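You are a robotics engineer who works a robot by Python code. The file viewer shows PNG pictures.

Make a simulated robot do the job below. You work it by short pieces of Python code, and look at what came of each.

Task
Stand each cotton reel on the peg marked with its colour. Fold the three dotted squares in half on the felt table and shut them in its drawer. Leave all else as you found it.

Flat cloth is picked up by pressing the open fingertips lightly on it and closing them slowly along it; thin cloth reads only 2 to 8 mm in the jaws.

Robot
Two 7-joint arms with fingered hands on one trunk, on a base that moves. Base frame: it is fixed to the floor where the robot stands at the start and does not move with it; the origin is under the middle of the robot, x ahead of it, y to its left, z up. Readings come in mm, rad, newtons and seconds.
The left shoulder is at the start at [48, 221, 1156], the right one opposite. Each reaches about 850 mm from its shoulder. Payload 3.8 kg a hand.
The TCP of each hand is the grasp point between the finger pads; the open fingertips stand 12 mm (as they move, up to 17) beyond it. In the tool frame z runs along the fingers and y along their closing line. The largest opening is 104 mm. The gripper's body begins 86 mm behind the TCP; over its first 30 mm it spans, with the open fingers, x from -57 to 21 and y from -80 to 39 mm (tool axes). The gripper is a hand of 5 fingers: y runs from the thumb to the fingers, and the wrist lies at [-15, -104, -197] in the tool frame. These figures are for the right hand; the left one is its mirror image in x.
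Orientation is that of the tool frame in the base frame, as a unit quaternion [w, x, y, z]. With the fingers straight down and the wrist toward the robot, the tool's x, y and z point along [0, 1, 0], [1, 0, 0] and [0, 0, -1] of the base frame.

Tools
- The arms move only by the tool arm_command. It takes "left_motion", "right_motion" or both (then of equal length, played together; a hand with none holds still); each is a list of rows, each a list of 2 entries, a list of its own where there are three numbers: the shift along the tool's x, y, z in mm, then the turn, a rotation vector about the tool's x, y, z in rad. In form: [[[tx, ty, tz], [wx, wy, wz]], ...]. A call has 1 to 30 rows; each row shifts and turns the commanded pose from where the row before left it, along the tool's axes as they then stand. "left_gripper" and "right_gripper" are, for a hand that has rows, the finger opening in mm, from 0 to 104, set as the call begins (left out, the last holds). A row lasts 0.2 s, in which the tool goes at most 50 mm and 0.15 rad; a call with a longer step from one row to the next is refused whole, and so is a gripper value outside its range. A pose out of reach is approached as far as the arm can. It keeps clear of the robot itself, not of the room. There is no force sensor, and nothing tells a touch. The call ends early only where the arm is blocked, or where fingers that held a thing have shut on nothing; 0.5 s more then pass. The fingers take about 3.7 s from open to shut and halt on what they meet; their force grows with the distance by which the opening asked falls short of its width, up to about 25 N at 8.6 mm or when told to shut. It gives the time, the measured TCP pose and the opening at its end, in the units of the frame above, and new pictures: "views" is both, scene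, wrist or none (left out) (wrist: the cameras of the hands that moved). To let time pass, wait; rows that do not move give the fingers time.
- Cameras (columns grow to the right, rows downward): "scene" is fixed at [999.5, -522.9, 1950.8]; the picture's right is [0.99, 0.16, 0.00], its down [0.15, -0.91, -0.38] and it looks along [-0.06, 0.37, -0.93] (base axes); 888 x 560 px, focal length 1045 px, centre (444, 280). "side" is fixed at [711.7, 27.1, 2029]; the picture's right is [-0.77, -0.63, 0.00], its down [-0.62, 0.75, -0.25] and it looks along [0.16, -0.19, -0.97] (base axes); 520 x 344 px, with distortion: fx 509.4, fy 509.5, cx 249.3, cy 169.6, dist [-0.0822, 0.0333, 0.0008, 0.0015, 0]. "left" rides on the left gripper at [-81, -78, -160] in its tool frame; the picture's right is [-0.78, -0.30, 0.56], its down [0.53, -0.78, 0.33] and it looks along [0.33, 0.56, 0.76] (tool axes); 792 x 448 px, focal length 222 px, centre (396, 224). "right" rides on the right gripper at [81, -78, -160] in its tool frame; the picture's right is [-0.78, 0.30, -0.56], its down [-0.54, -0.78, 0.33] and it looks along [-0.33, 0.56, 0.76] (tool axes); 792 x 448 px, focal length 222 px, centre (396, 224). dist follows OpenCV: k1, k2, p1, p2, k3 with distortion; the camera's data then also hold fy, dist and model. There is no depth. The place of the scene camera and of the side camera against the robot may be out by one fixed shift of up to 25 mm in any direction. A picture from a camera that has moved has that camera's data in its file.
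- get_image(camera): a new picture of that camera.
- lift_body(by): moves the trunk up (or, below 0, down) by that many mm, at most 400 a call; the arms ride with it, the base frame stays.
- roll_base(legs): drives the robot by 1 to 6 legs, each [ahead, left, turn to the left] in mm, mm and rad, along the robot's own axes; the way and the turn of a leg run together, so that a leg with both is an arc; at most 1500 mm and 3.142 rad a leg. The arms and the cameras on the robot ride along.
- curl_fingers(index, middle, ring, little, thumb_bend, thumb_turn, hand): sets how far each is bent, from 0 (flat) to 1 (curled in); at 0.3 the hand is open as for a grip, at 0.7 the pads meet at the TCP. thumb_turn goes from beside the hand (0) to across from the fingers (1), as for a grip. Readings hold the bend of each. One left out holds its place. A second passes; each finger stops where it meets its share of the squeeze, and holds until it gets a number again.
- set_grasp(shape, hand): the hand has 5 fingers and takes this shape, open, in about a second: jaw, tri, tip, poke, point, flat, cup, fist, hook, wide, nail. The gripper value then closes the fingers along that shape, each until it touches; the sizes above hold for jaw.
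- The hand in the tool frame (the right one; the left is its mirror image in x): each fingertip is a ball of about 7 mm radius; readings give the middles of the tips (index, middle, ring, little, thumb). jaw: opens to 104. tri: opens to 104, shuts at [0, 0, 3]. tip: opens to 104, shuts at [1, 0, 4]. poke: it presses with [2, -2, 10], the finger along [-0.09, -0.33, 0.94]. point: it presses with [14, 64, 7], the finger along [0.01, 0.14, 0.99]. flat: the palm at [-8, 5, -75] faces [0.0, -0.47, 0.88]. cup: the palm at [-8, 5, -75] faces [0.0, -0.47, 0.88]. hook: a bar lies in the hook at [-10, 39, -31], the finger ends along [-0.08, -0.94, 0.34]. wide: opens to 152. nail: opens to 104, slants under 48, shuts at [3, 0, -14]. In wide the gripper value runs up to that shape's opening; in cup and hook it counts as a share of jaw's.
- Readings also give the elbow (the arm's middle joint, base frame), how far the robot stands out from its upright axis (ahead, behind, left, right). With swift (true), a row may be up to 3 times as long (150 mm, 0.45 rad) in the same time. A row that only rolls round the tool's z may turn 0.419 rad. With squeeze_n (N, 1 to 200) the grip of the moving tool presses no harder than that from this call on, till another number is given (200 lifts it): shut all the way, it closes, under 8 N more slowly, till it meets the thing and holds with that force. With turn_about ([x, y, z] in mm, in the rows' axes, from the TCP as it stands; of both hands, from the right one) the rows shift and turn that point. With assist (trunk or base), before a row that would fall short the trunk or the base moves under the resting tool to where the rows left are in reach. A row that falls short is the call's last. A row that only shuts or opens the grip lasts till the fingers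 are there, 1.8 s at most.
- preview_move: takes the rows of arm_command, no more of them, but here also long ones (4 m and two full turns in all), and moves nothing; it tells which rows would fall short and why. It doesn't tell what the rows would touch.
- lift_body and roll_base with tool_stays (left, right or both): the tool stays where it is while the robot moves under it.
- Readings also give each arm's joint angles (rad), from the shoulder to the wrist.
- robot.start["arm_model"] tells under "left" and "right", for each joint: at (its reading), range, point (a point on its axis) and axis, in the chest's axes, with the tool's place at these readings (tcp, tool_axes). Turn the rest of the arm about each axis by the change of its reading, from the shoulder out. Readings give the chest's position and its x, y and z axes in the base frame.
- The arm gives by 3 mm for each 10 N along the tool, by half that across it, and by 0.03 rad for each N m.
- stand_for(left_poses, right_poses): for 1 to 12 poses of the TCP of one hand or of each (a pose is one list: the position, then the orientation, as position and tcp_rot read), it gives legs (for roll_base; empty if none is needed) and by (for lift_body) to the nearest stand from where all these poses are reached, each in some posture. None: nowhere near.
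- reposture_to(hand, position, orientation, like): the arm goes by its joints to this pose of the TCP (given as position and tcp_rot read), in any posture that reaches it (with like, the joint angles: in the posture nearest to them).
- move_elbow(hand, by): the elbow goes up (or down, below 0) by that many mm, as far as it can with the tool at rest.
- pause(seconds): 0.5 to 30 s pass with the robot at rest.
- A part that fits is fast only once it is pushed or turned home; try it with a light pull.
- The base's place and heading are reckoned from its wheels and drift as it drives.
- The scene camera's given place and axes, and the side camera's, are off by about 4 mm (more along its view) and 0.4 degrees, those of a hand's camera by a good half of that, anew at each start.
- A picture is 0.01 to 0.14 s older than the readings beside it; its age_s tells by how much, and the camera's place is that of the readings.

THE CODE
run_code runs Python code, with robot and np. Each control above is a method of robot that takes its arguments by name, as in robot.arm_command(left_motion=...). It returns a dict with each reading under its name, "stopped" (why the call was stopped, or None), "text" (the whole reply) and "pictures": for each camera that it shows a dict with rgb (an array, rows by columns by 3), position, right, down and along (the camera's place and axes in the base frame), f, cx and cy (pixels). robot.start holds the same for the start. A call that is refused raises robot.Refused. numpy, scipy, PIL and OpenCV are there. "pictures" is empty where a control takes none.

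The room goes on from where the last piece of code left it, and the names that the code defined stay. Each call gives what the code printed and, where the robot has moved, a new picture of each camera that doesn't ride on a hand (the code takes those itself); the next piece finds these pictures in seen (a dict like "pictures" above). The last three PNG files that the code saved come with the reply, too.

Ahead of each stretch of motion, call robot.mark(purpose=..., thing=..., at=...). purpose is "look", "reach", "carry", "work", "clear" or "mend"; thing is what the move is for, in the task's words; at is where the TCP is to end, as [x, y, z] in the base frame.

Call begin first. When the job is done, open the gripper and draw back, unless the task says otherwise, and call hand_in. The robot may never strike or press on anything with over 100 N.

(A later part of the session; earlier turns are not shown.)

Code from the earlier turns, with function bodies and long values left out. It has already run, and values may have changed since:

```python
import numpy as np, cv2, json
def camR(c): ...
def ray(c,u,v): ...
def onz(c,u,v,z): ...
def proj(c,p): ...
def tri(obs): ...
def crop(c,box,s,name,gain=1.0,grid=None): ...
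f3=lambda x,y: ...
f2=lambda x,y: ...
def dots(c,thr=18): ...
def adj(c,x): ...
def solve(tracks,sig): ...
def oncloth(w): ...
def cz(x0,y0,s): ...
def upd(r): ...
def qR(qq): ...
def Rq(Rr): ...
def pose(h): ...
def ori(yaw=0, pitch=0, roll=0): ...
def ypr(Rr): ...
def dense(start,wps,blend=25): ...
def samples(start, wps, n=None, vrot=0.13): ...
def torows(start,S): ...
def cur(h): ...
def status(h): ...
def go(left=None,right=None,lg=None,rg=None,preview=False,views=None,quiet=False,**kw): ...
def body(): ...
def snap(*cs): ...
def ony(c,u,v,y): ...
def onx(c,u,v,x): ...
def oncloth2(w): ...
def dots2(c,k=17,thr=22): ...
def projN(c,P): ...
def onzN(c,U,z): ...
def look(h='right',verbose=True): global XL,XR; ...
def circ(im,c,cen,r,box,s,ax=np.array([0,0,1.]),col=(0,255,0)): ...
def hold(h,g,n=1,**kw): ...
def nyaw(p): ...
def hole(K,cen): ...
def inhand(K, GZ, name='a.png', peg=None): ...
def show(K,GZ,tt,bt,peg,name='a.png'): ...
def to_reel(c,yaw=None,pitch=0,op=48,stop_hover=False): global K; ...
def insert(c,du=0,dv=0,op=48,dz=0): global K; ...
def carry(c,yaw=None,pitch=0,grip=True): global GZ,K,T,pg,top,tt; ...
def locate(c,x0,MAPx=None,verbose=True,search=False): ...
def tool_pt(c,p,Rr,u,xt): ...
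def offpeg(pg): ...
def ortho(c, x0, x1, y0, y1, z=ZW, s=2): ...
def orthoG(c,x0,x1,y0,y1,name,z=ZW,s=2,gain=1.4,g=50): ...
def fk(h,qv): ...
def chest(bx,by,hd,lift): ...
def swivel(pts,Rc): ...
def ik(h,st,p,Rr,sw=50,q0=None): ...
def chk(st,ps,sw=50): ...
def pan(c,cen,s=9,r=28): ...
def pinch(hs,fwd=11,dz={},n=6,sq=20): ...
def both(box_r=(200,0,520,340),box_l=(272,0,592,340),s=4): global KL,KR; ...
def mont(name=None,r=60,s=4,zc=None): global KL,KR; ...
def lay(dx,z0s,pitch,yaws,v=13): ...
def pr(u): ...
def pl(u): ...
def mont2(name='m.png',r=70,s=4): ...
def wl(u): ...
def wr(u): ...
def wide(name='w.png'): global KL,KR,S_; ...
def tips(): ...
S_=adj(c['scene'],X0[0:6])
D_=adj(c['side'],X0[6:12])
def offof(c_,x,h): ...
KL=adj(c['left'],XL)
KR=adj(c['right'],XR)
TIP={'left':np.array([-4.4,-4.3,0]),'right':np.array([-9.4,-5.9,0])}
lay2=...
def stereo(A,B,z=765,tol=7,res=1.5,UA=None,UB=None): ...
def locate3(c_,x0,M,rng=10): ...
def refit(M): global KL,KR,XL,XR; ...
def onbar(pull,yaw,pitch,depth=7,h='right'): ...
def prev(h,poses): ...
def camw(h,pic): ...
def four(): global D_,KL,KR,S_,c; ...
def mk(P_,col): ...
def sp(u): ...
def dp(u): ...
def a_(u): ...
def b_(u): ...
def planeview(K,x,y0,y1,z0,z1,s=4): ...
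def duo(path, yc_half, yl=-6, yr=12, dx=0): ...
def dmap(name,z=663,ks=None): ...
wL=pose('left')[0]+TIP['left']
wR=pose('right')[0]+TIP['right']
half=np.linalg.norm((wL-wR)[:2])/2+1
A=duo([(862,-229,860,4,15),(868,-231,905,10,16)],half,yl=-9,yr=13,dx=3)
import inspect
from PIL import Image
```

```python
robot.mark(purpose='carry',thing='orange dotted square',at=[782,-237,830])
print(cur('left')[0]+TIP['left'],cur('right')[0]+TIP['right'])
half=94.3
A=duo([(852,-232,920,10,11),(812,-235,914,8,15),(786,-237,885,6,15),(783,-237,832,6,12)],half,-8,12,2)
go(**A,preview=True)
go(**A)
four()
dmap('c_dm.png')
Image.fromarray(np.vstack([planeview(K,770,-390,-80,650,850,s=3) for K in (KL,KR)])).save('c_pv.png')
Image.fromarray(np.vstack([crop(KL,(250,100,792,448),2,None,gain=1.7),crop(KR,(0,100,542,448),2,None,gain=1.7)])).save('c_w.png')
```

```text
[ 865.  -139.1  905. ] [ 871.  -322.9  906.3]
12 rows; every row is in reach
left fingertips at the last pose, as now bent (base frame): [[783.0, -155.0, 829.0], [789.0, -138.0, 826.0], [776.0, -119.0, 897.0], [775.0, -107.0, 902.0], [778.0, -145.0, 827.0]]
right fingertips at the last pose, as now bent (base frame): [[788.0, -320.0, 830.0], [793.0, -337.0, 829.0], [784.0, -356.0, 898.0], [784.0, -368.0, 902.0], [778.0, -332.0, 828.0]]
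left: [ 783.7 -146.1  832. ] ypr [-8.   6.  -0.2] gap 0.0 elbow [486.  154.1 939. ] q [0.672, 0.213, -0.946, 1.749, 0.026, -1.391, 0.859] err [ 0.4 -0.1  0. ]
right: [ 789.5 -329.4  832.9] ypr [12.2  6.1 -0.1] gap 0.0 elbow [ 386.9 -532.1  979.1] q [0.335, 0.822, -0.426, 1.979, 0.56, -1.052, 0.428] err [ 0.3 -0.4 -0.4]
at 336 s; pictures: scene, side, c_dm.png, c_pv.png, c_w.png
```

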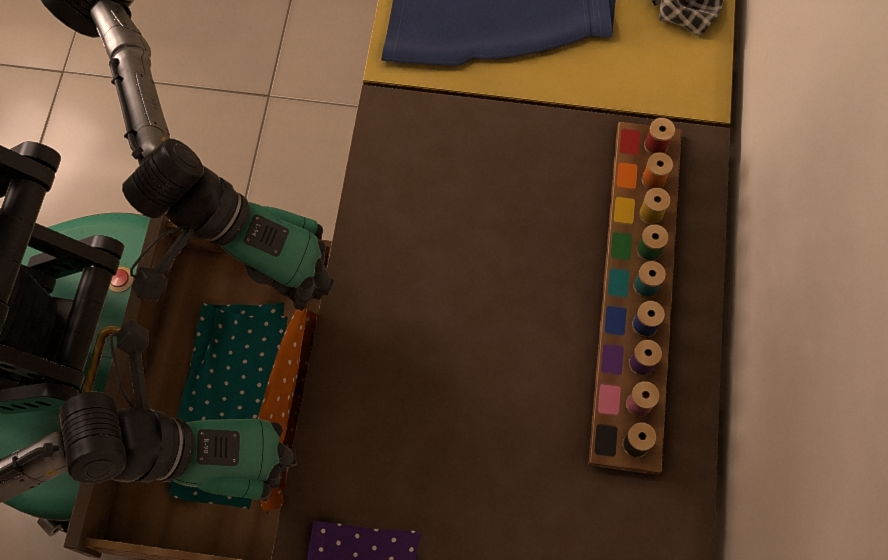

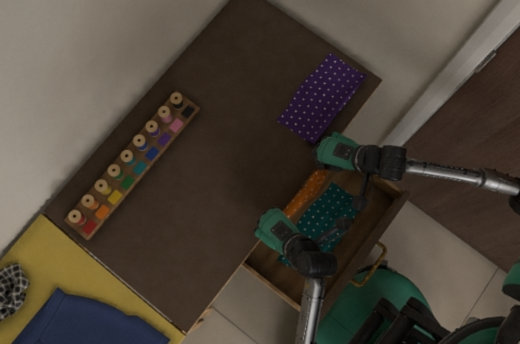

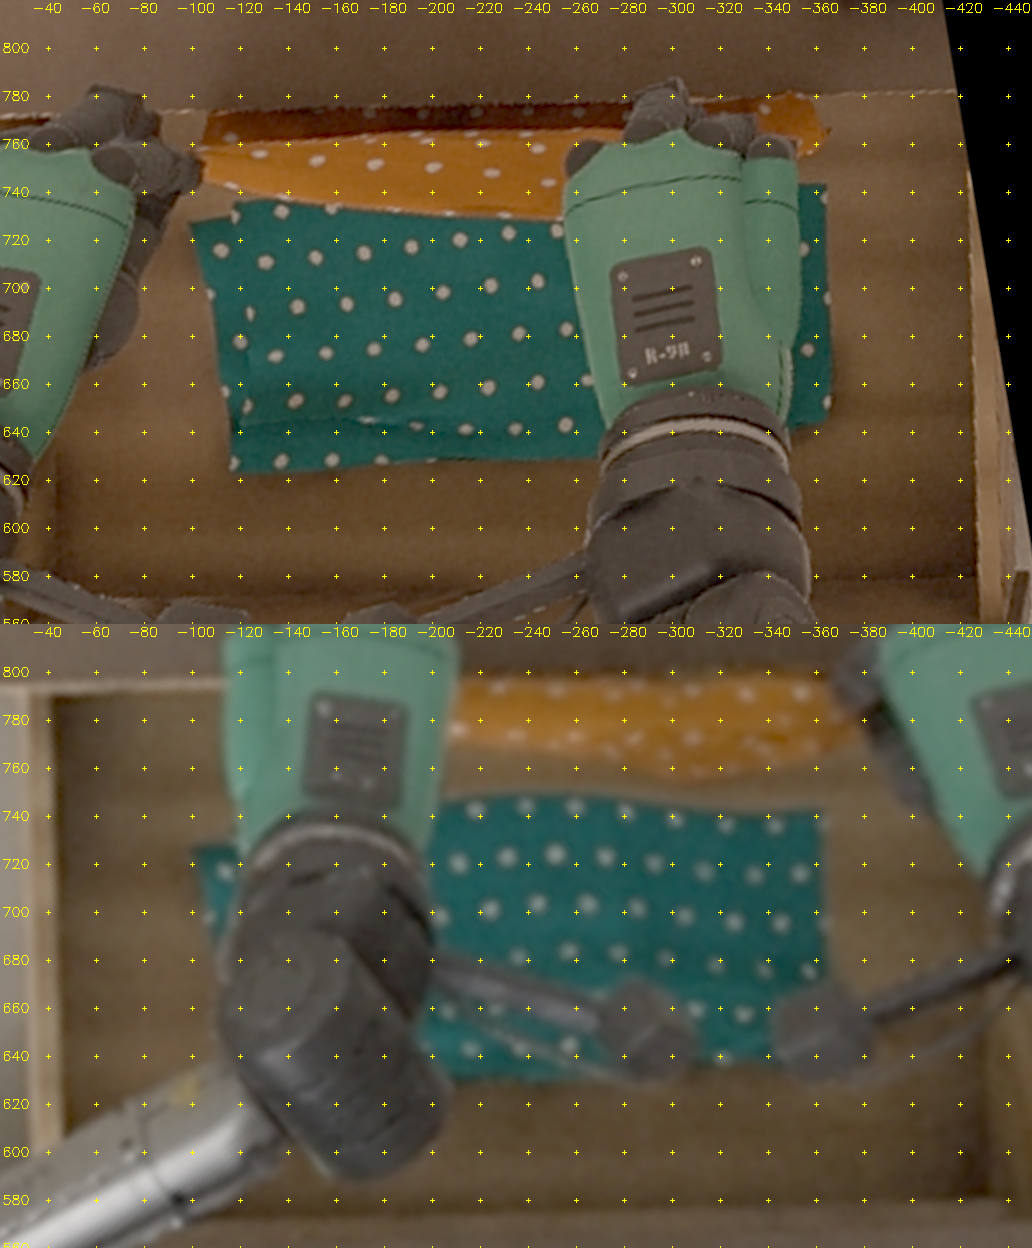

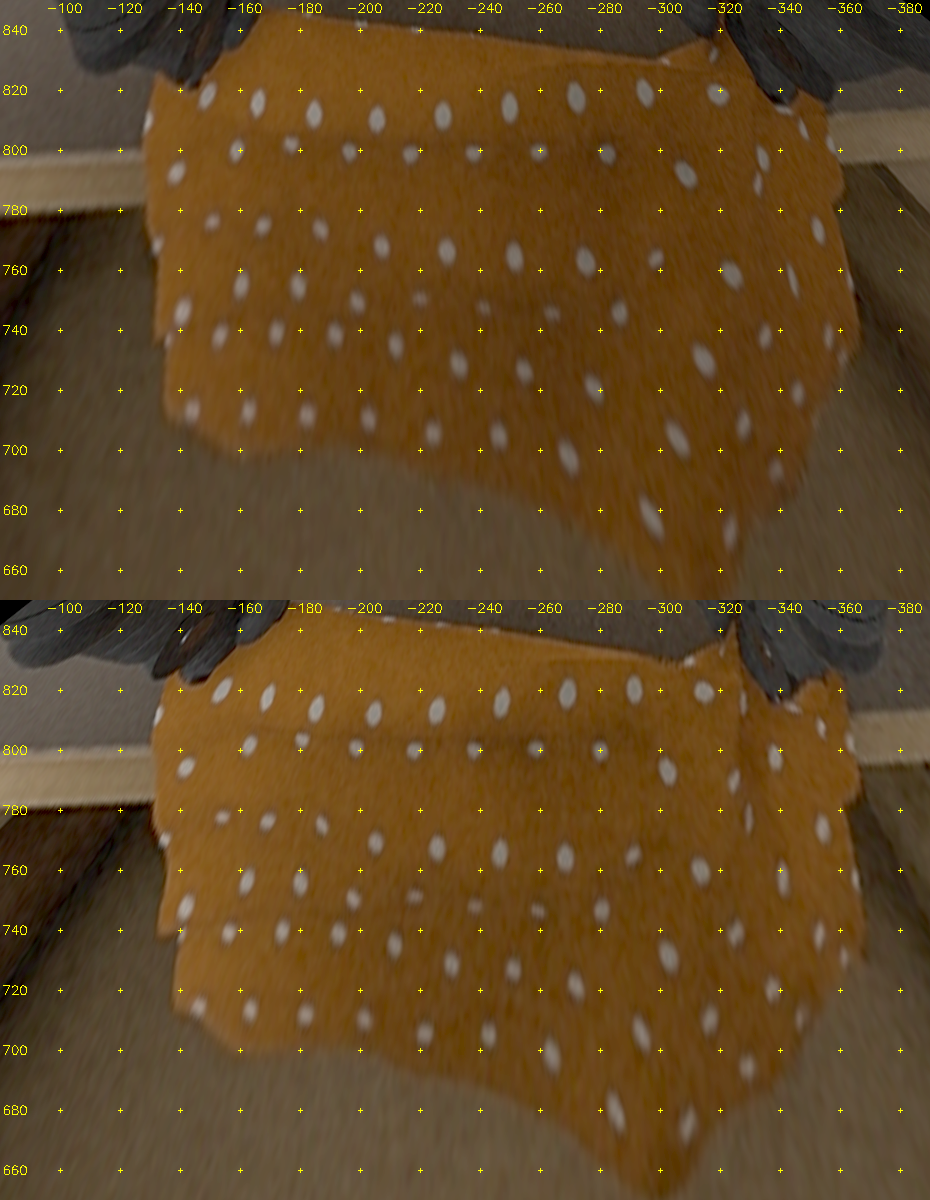

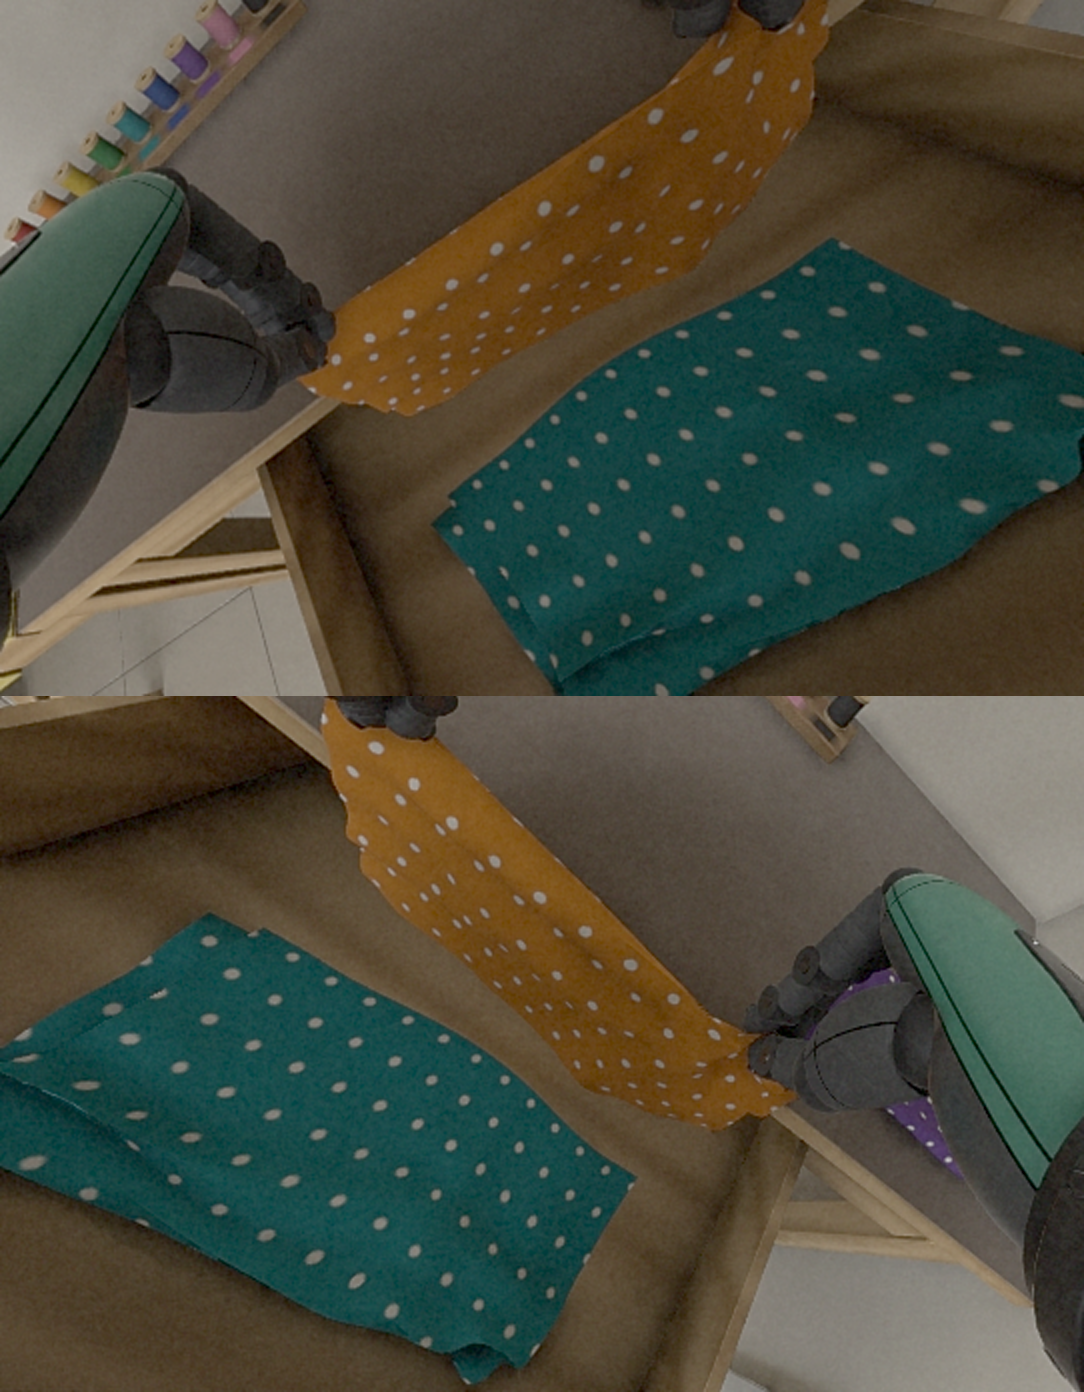

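```python
robot.mark(purpose='carry',thing='orange dotted square',at=[706,-237,722])
A=duo([(785,-237,803,5,10),(763,-237,784,3,10),(737,-237,761,0,11),(717,-237,738,0,11),(706,-237,722,0,10)],half,-8,12,2)
go(**A,preview=True,quiet=True)
go(**A)
four()
dmap('d_dm.png')
Image.fromarray(np.vstack([crop(KL,(250,50,792,448),2,None,gain=1.7),crop(KR,(0,50,542,448),2,None,gain=1.7)])).save('d_w.png')
```

```text
14 rows; every row is in reach
left fingertips at the last pose, as now bent (base frame): [[705.0, -155.0, 719.0], [712.0, -138.0, 716.0], [706.0, -120.0, 788.0], [706.0, -108.0, 793.0], [701.0, -145.0, 718.0]]
right fingertips at the last pose, as now bent (base frame): [[711.0, -320.0, 720.0], [716.0, -337.0, 719.0], [714.0, -355.0, 789.0], [715.0, -367.0, 793.0], [701.0, -332.0, 719.0]]
left: [ 706.  -145.7  721.7] ypr [-8.1 -0.   0. ] gap 0.0 elbow [433.9 164.8 911.1] q [0.478, 0.258, -1.051, 1.721, -0.075, -1.292, 0.97] err [-0.3  0.3 -0.3]
right: [ 712.5 -329.   723.4] ypr [12.1  0.4  0.3] gap 0.0 elbow [ 332.9 -534.1  967.9] q [0.073, 0.833, -0.463, 1.967, 0.412, -0.897, 0.499] err [ 0.3 -0.   0.1]
at 339 s; pictures: scene, side, d_dm.png, d_w.png
```

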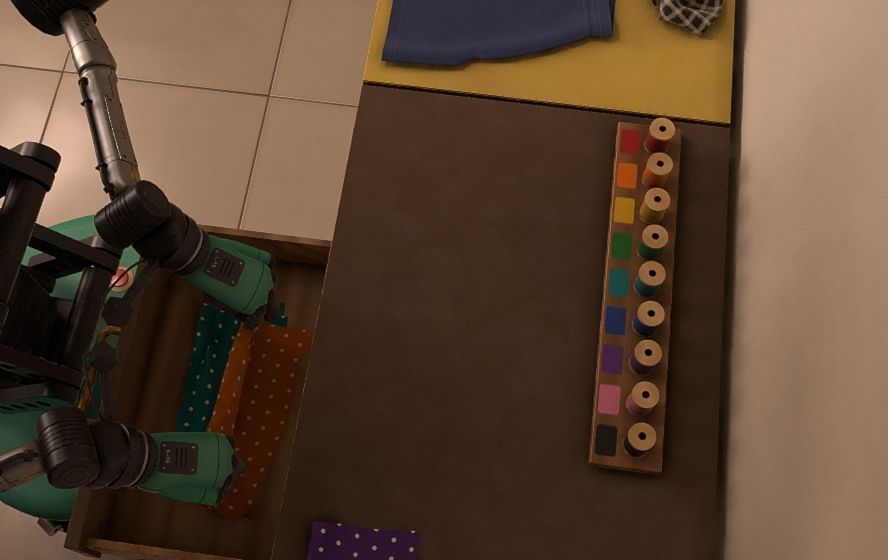

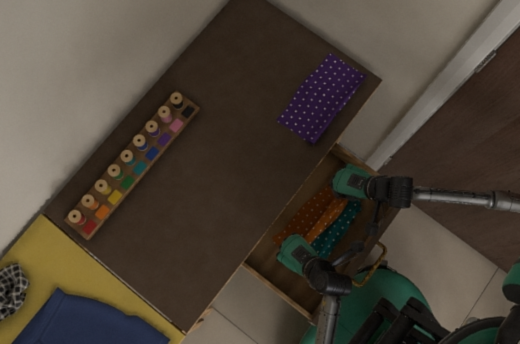

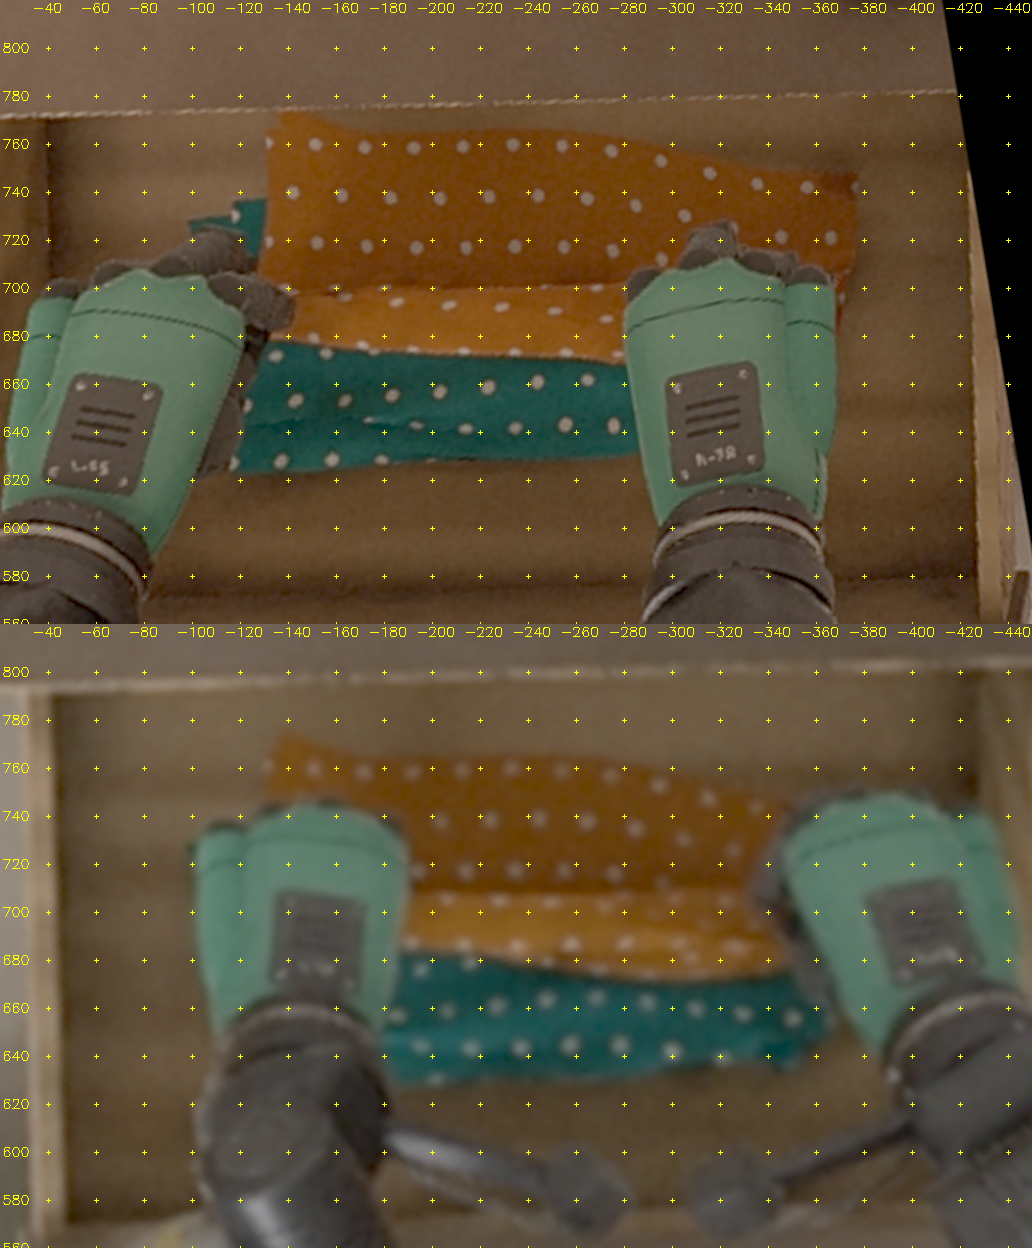

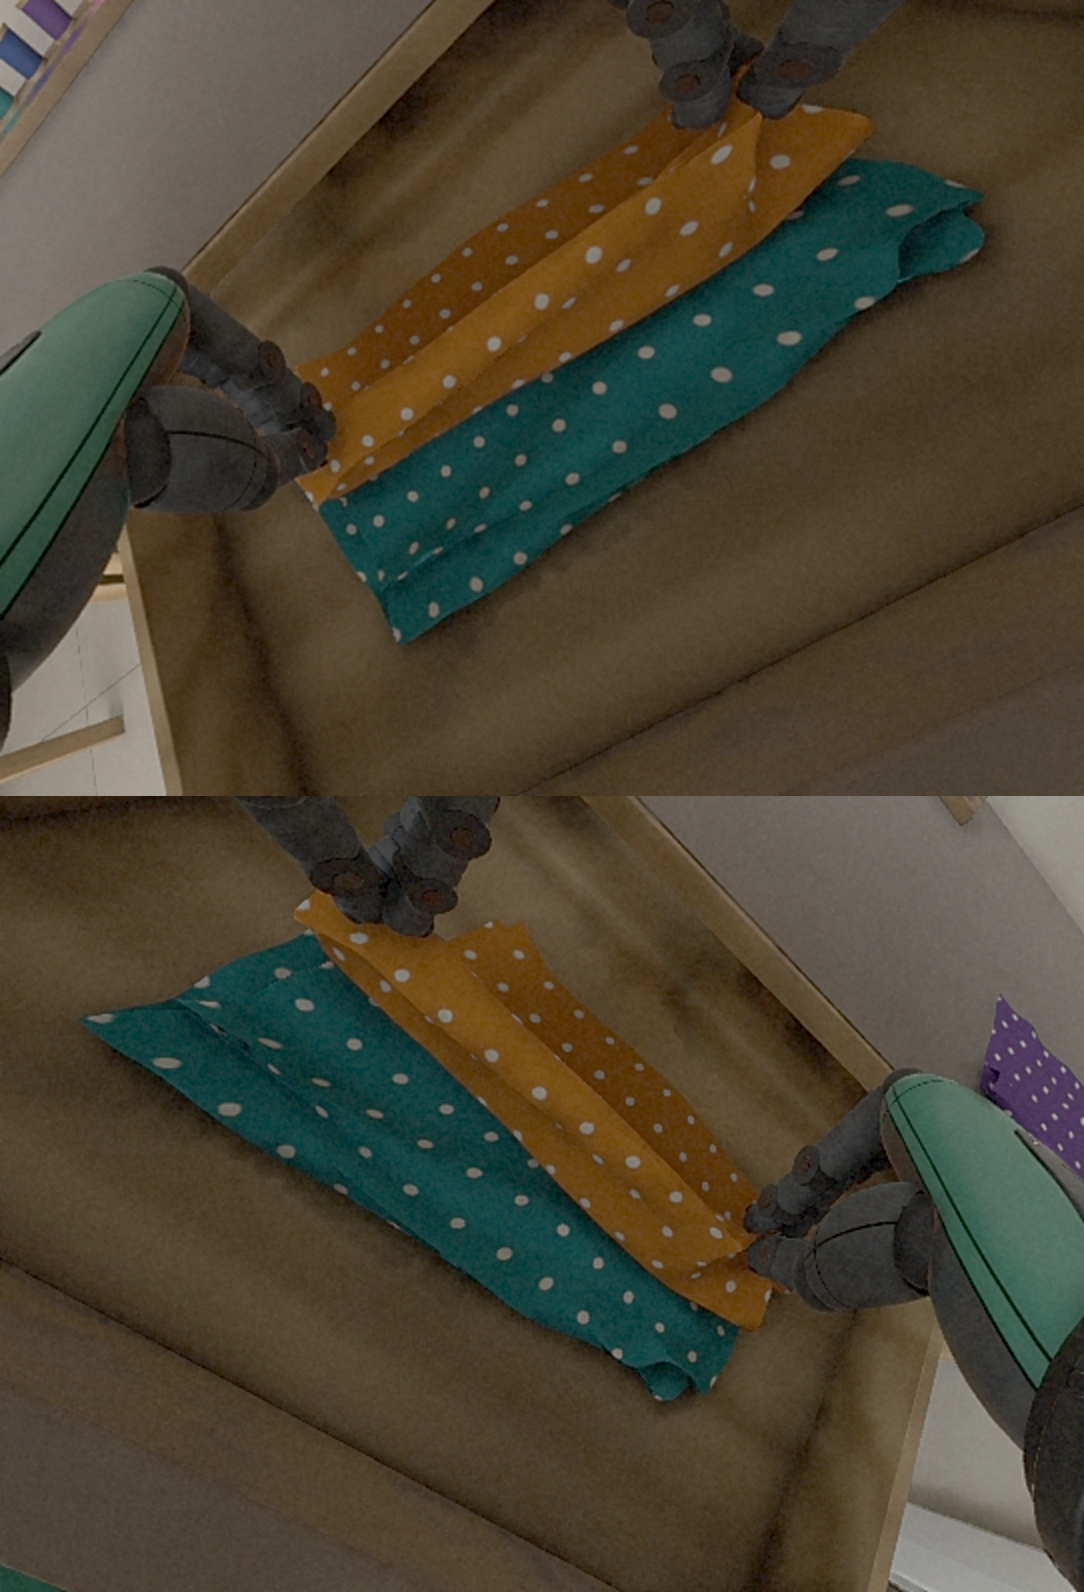

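```python
robot.mark(purpose='carry',thing='orange dotted square',at=[670,-237,684])
A=duo([(688,-237,702,0,9),(676,-237,689,0,7),(670,-237,684,0,5)],half,-8,12,1)
go(**A,preview=True,quiet=True)
go(**A)
four()
dmap('e_dm.png',z=666)
Image.fromarray(np.vstack([crop(KL,(250,20,792,420),2,None,gain=1.7),crop(KR,(0,20,542,420),2,None,gain=1.7)])).save('e_w.png')
```

```text
8 rows; every row is in reach
left fingertips at the last pose, as now bent (base frame): [[670.0, -155.0, 681.0], [677.0, -138.0, 678.0], [671.0, -120.0, 750.0], [671.0, -108.0, 755.0], [666.0, -145.0, 680.0]]
right fingertips at the last pose, as now bent (base frame): [[674.0, -320.0, 682.0], [678.0, -337.0, 681.0], [677.0, -355.0, 751.0], [678.0, -367.0, 755.0], [664.0, -332.0, 681.0]]
left: [ 671.5 -145.6  683.3] ypr [-8.1 -0.   0. ] gap 0.0 elbow [412.1 172.  903.9] q [0.405, 0.284, -1.114, 1.709, -0.162, -1.232, 1.056] err [ 0.2  0.4 -0.7]
right: [ 675.6 -329.4  685.2] ypr [12.   0.3  0.4] gap 0.0 elbow [ 304.2 -531.8  966.9] q [-0.065, 0.827, -0.457, 1.963, 0.3, -0.794, 0.55] err [ 0.4 -0.4 -0.1]
at 341 s; pictures: scene, side, e_dm.png, e_w.png
```

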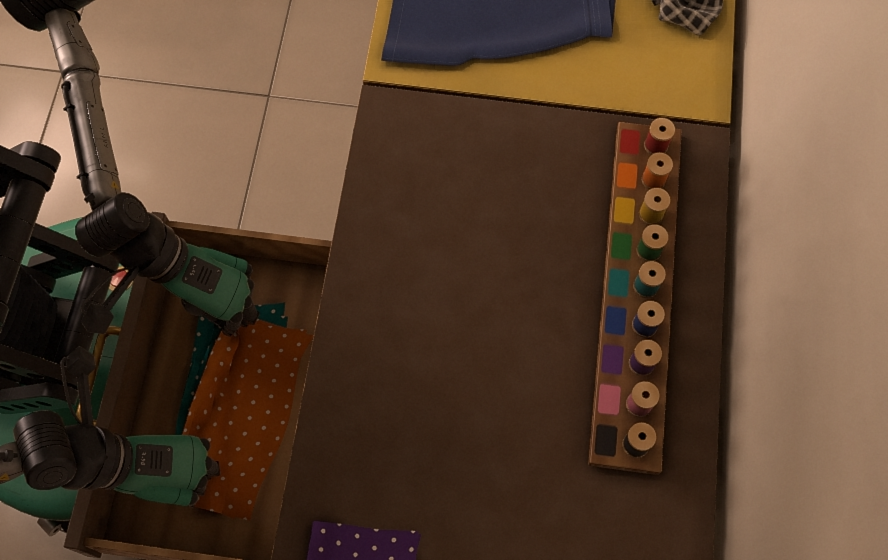

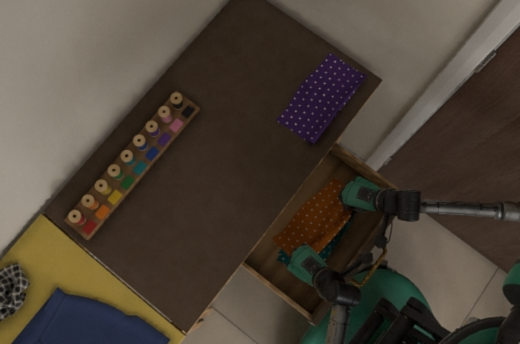

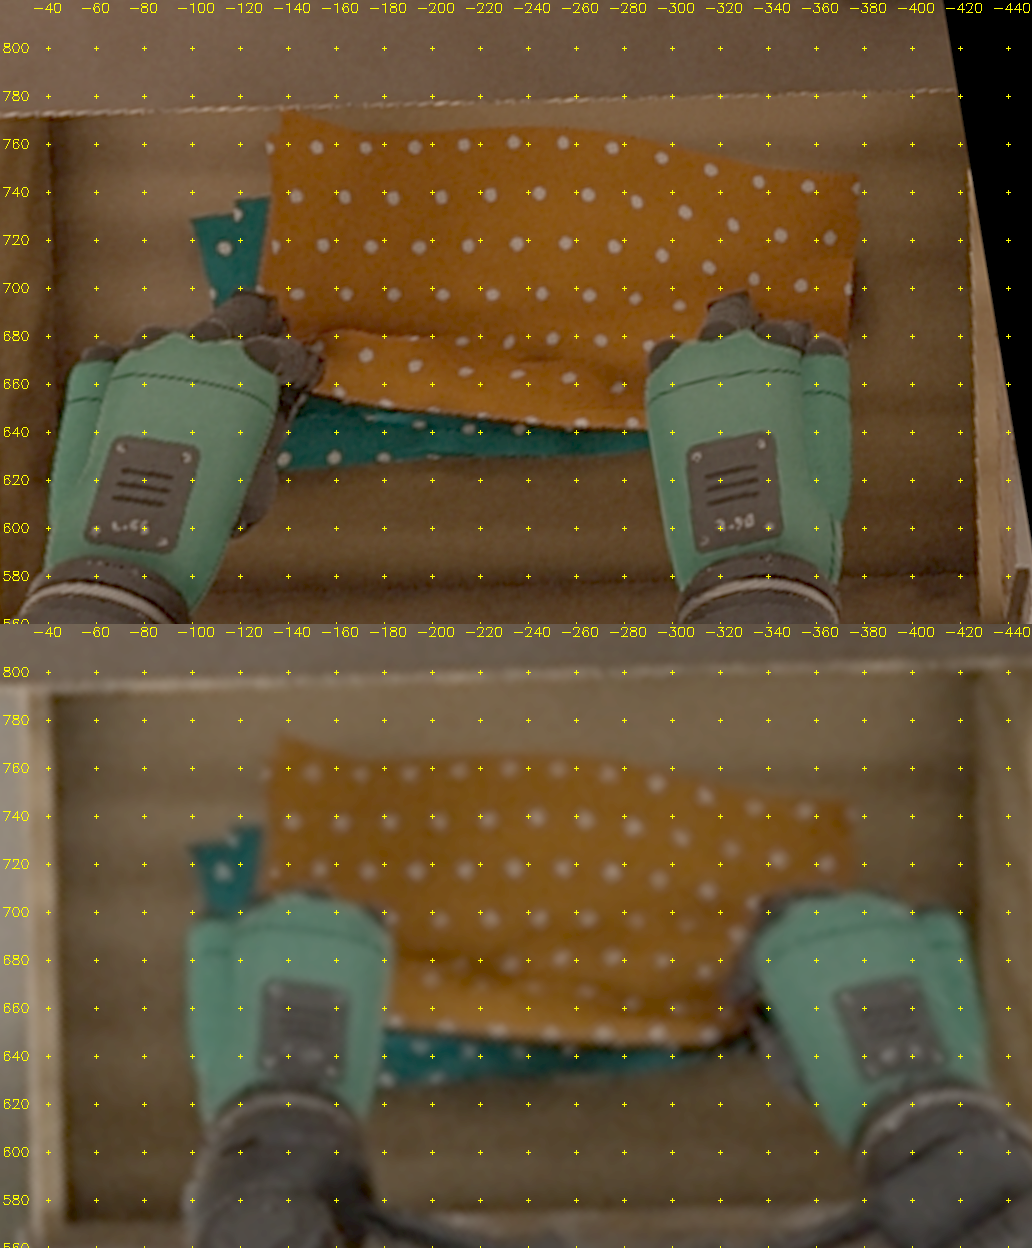

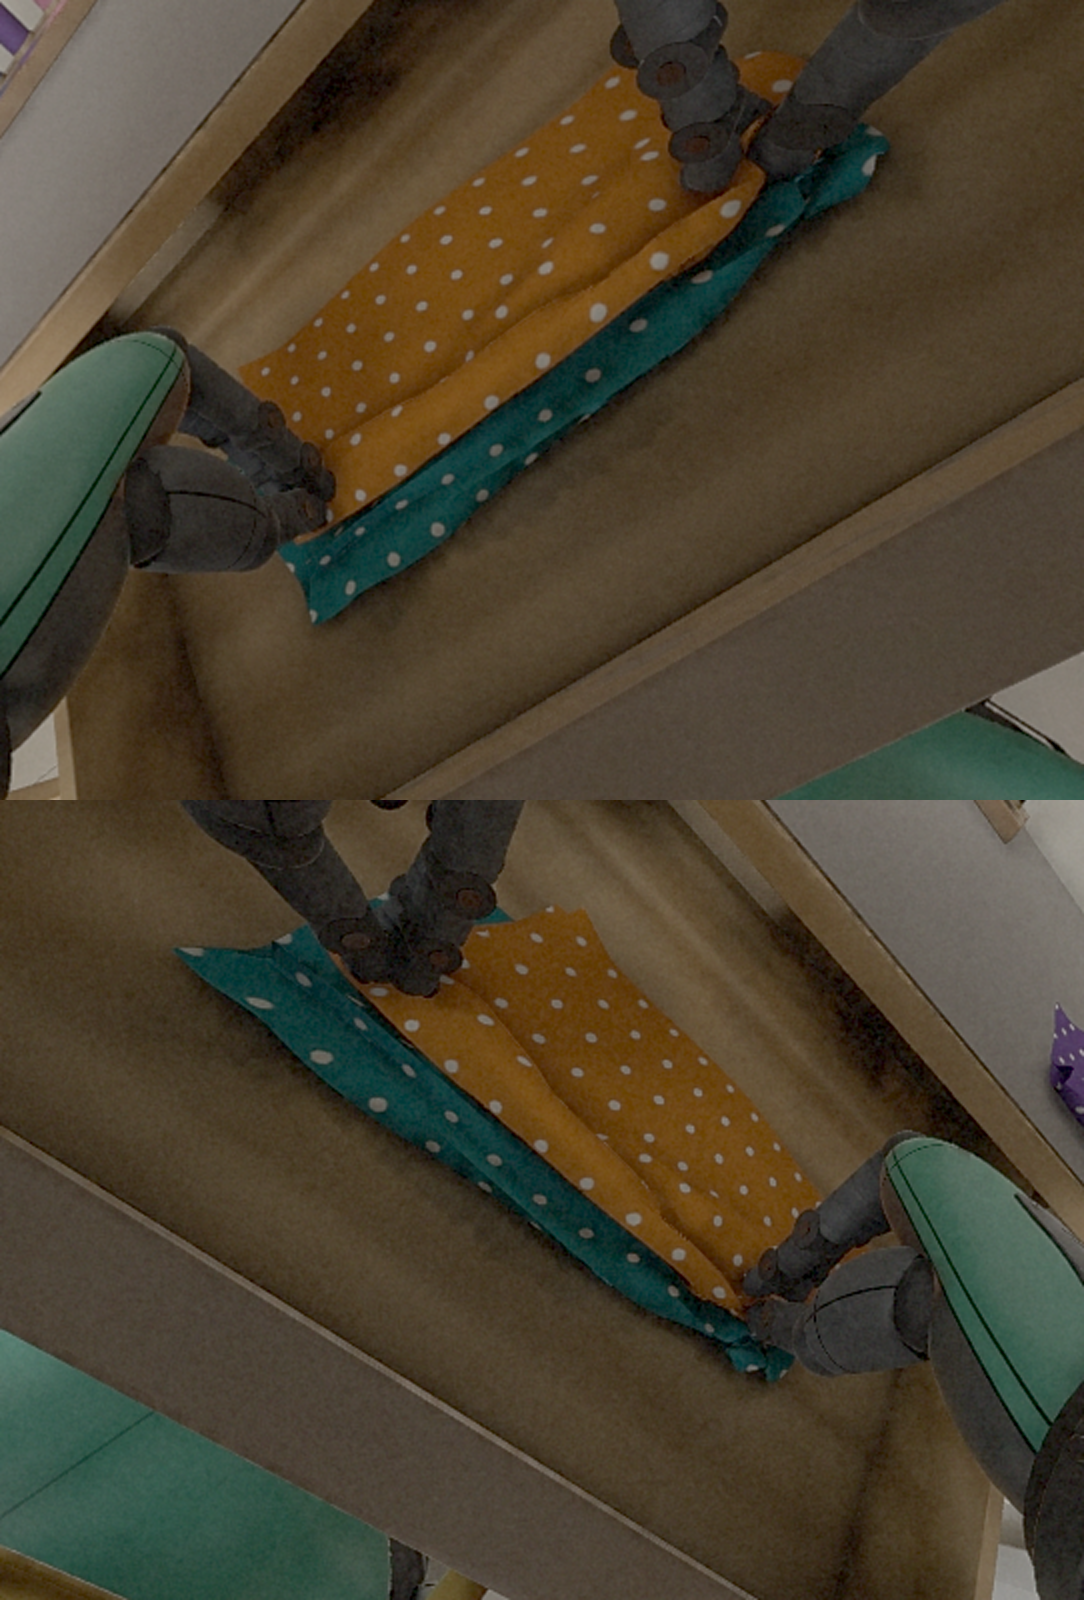

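```python
robot.mark(purpose='clear',thing='orange dotted square',at=[680,-237,800])
def duo2(path,half,yl,yr):
    return dict(left=[(np.array([xl,y+half,z])-TIP['left'],ori(yl,pt),v) for xl,xr,y,z,pt,v in path],right=[(np.array([xr,y-half,z+1.3])-TIP['right'],ori(yr,pt),v) for xl,xr,y,z,pt,v in path])
A=duo2([(665,665,-237,684,0,1.5),(657,653,-237,684.5,-3,4),(658,655,-237,706,-3,7),(676,676,-237,790,5,20)],half,-8,12)
go(**A,lg=20,rg=20,preview=True,quiet=True)
go(**A,lg=20,rg=20)
four()
dmap('f_dm.png',z=666)
Image.fromarray(np.vstack([crop(KL,(250,20,792,448),2,None,gain=1.7),crop(KR,(0,20,542,448),2,None,gain=1.7)])).save('f_w.png')
body()
```

```text
15 rows; every row is in reach
left fingertips at the last pose, as now bent (base frame): [[678.0, -155.0, 787.0], [684.0, -138.0, 784.0], [672.0, -120.0, 855.0], [672.0, -107.0, 860.0], [673.0, -145.0, 785.0]]
right fingertips at the last pose, as now bent (base frame): [[679.0, -321.0, 788.0], [684.0, -337.0, 787.0], [676.0, -356.0, 856.0], [677.0, -368.0, 860.0], [669.0, -332.0, 786.0]]
left: [ 678.8 -146.3  789.4] ypr [-8.1  5.   0. ] gap 20.2 elbow [427.  178.9 911.1] q [0.457, 0.309, -1.072, 1.984, -0.152, -1.456, 0.988] err [ 0.5 -0.3 -0.6]
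right: [ 680.4 -329.1  791.4] ypr [12.2  5.   0. ] gap 21.8 elbow [ 303.  -567.  1007.9] q [-0.122, 1.0, -0.3, 2.255, 0.38, -0.92, 0.646] err [ 0.2 -0.1  0.1]
{'time_s': 344.7, 'robot x, y, heading': [274.9, -107.0, -0.004], 'stands out': [460.0, 390.0, 350.0, 540.0], 'chest position': [276.0, -105.1, 1179.5], 'chest axes': [[0.9938, -0.0037, -0.1112], [0.0037, 1.0, 0.0001], [0.1112, -0.0005, 0.9938]], 'trunk travel left (down, up)': [-251.0, 205.0]}
at 345 s; pictures: scene, side, f_dm.png, f_w.png
```

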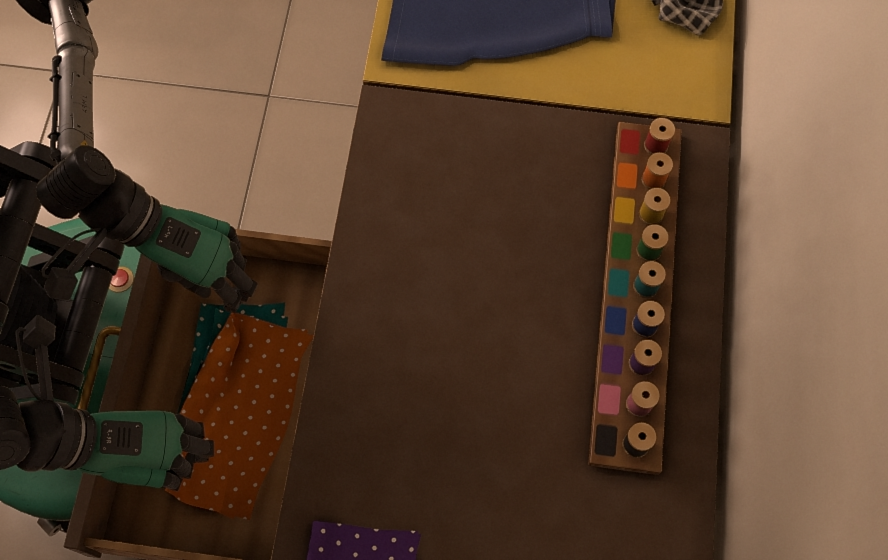

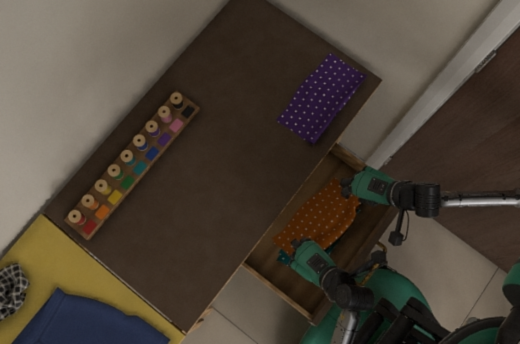

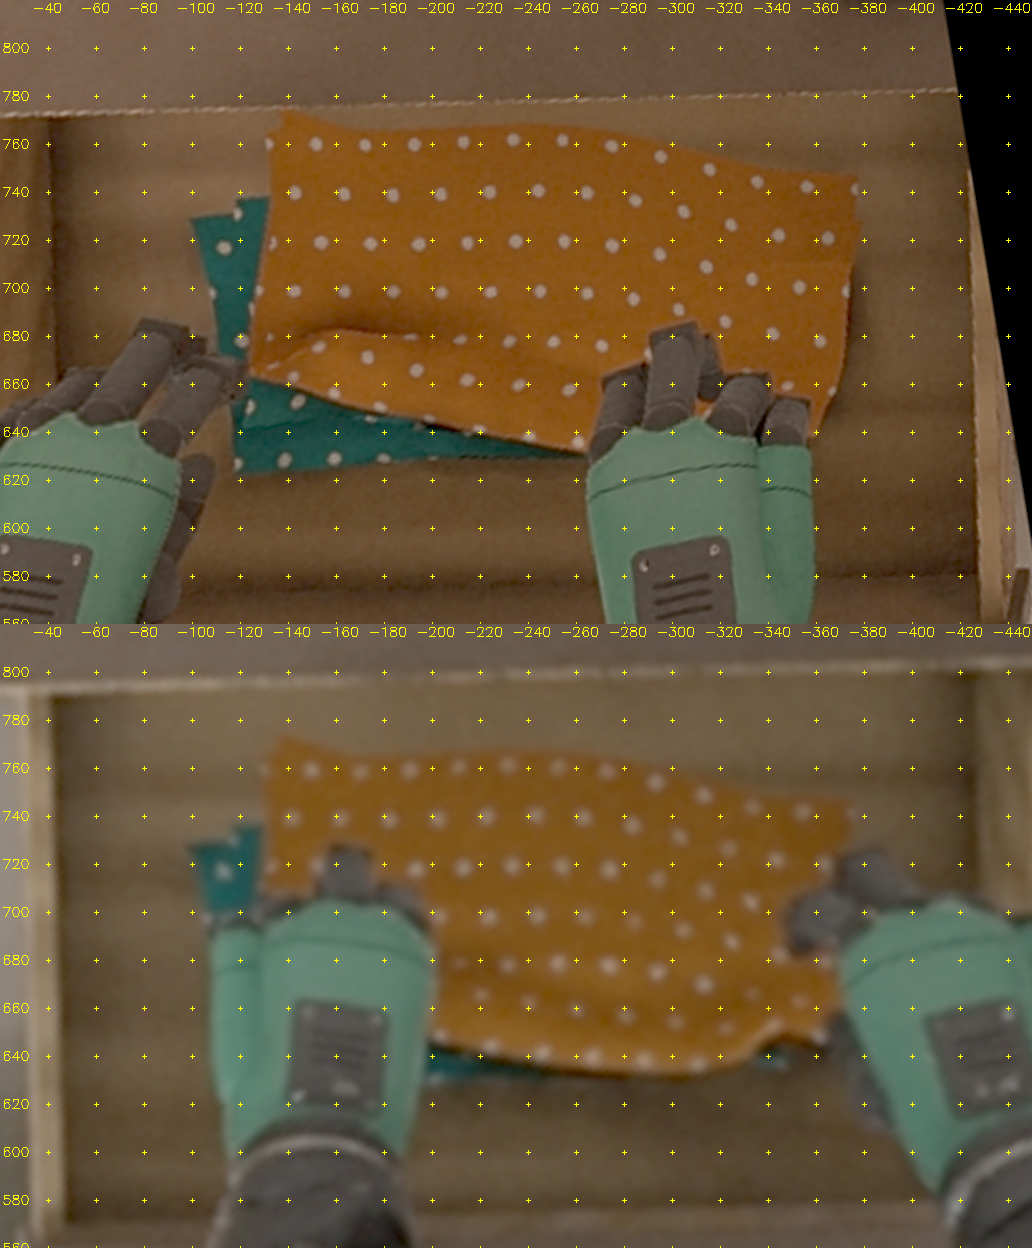

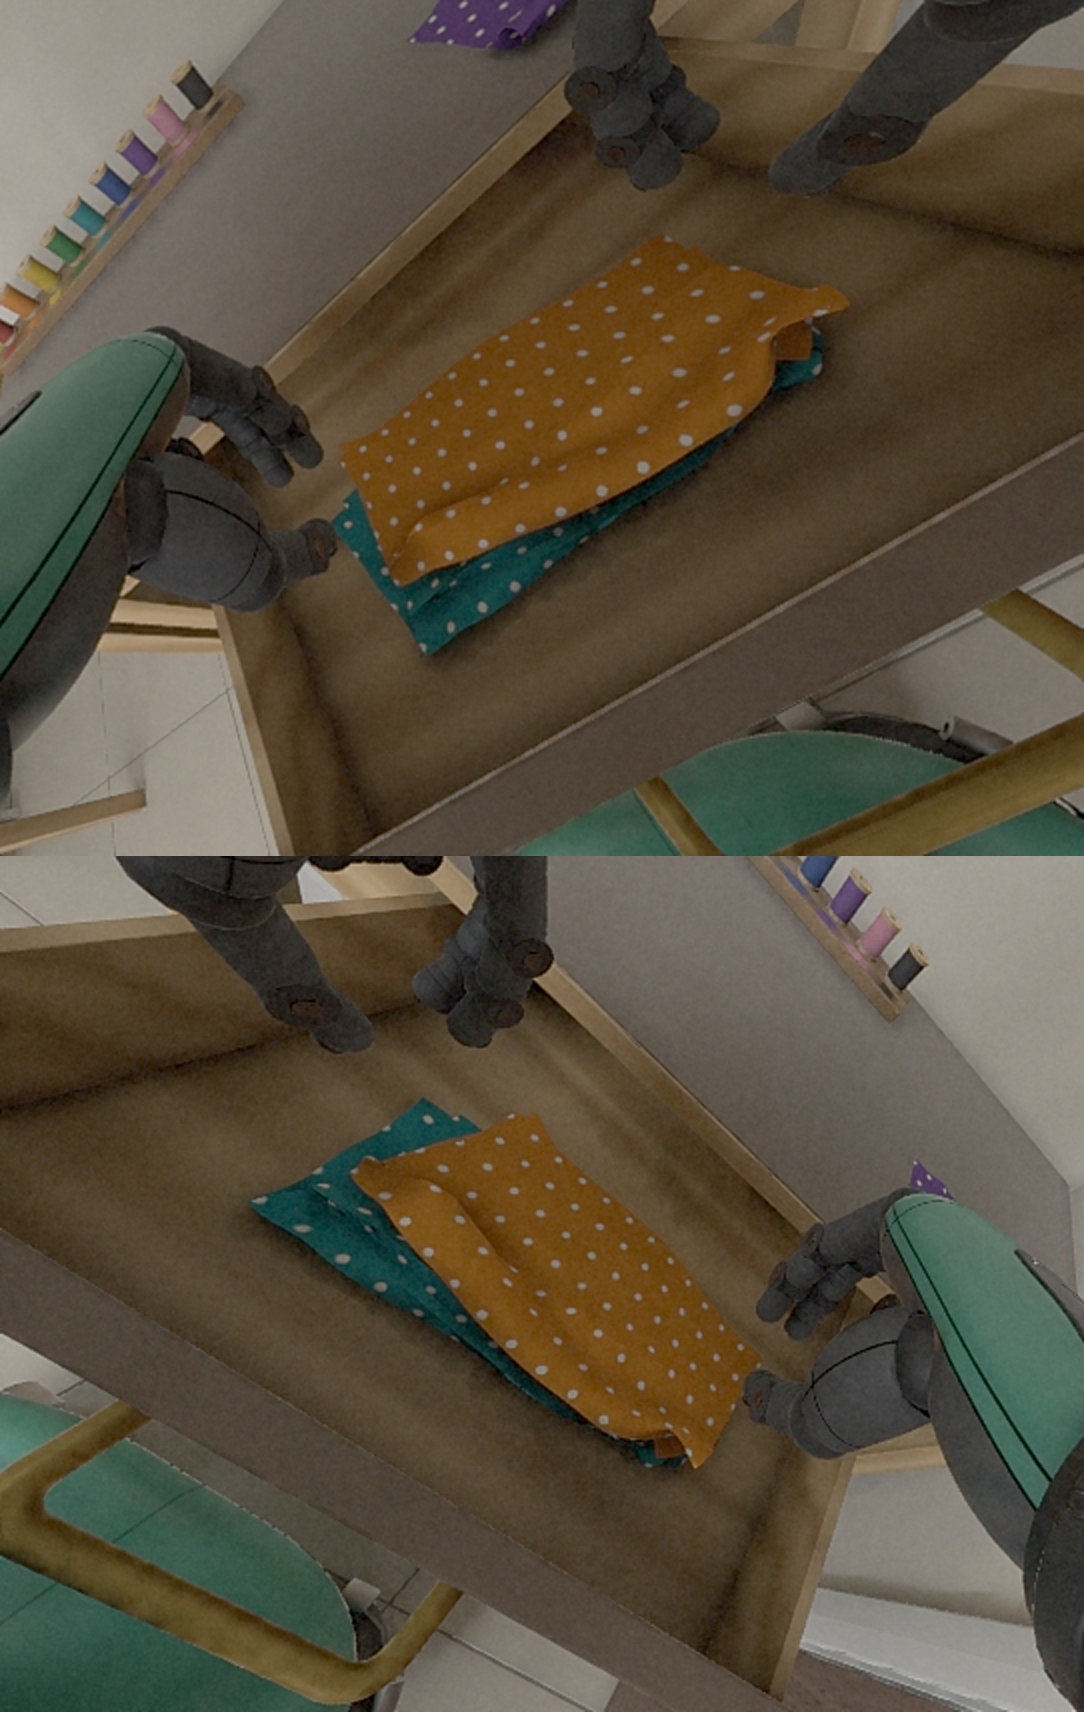

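```python
Ks=[camw('left',robot.get_image(camera='left')['pictures']['left']) for _ in range(1)]
def avg(cam,n=6):
    ims=[robot.get_image(camera=cam)['pictures'][cam]['rgb'].astype(float) for _ in range(n)]
    return np.mean(ims,0)
aL=avg('left'); aR=avg('right'); aS=avg('scene')
def enh(a,box,s,lo=None,hi=None):
    x0,y0,x1,y1=box; im=a[y0:y1,x0:x1].astype(float)
    lo=np.percentile(im,1) if lo is None else lo; hi=np.percentile(im,99) if hi is None else hi
    im=((im-lo)/(hi-lo)).clip(0,1)**0.8*255
    return cv2.resize(im.astype(np.uint8),None,fx=s,fy=s,interpolation=cv2.INTER_CUBIC)
Image.fromarray(enh(aL,(550,120,690,230),8)).save('g1.png')
Image.fromarray(np.hstack([enh(aR,(115,130,290,250),4),enh(aR,(260,230,435,350),4)])).save('g2.png')
Image.fromarray(enh(aS,(150,290,330,530),5)).save('g3.png')
```

```text
at 345 s; pictures: g1.png, g2.png, g3.png
```

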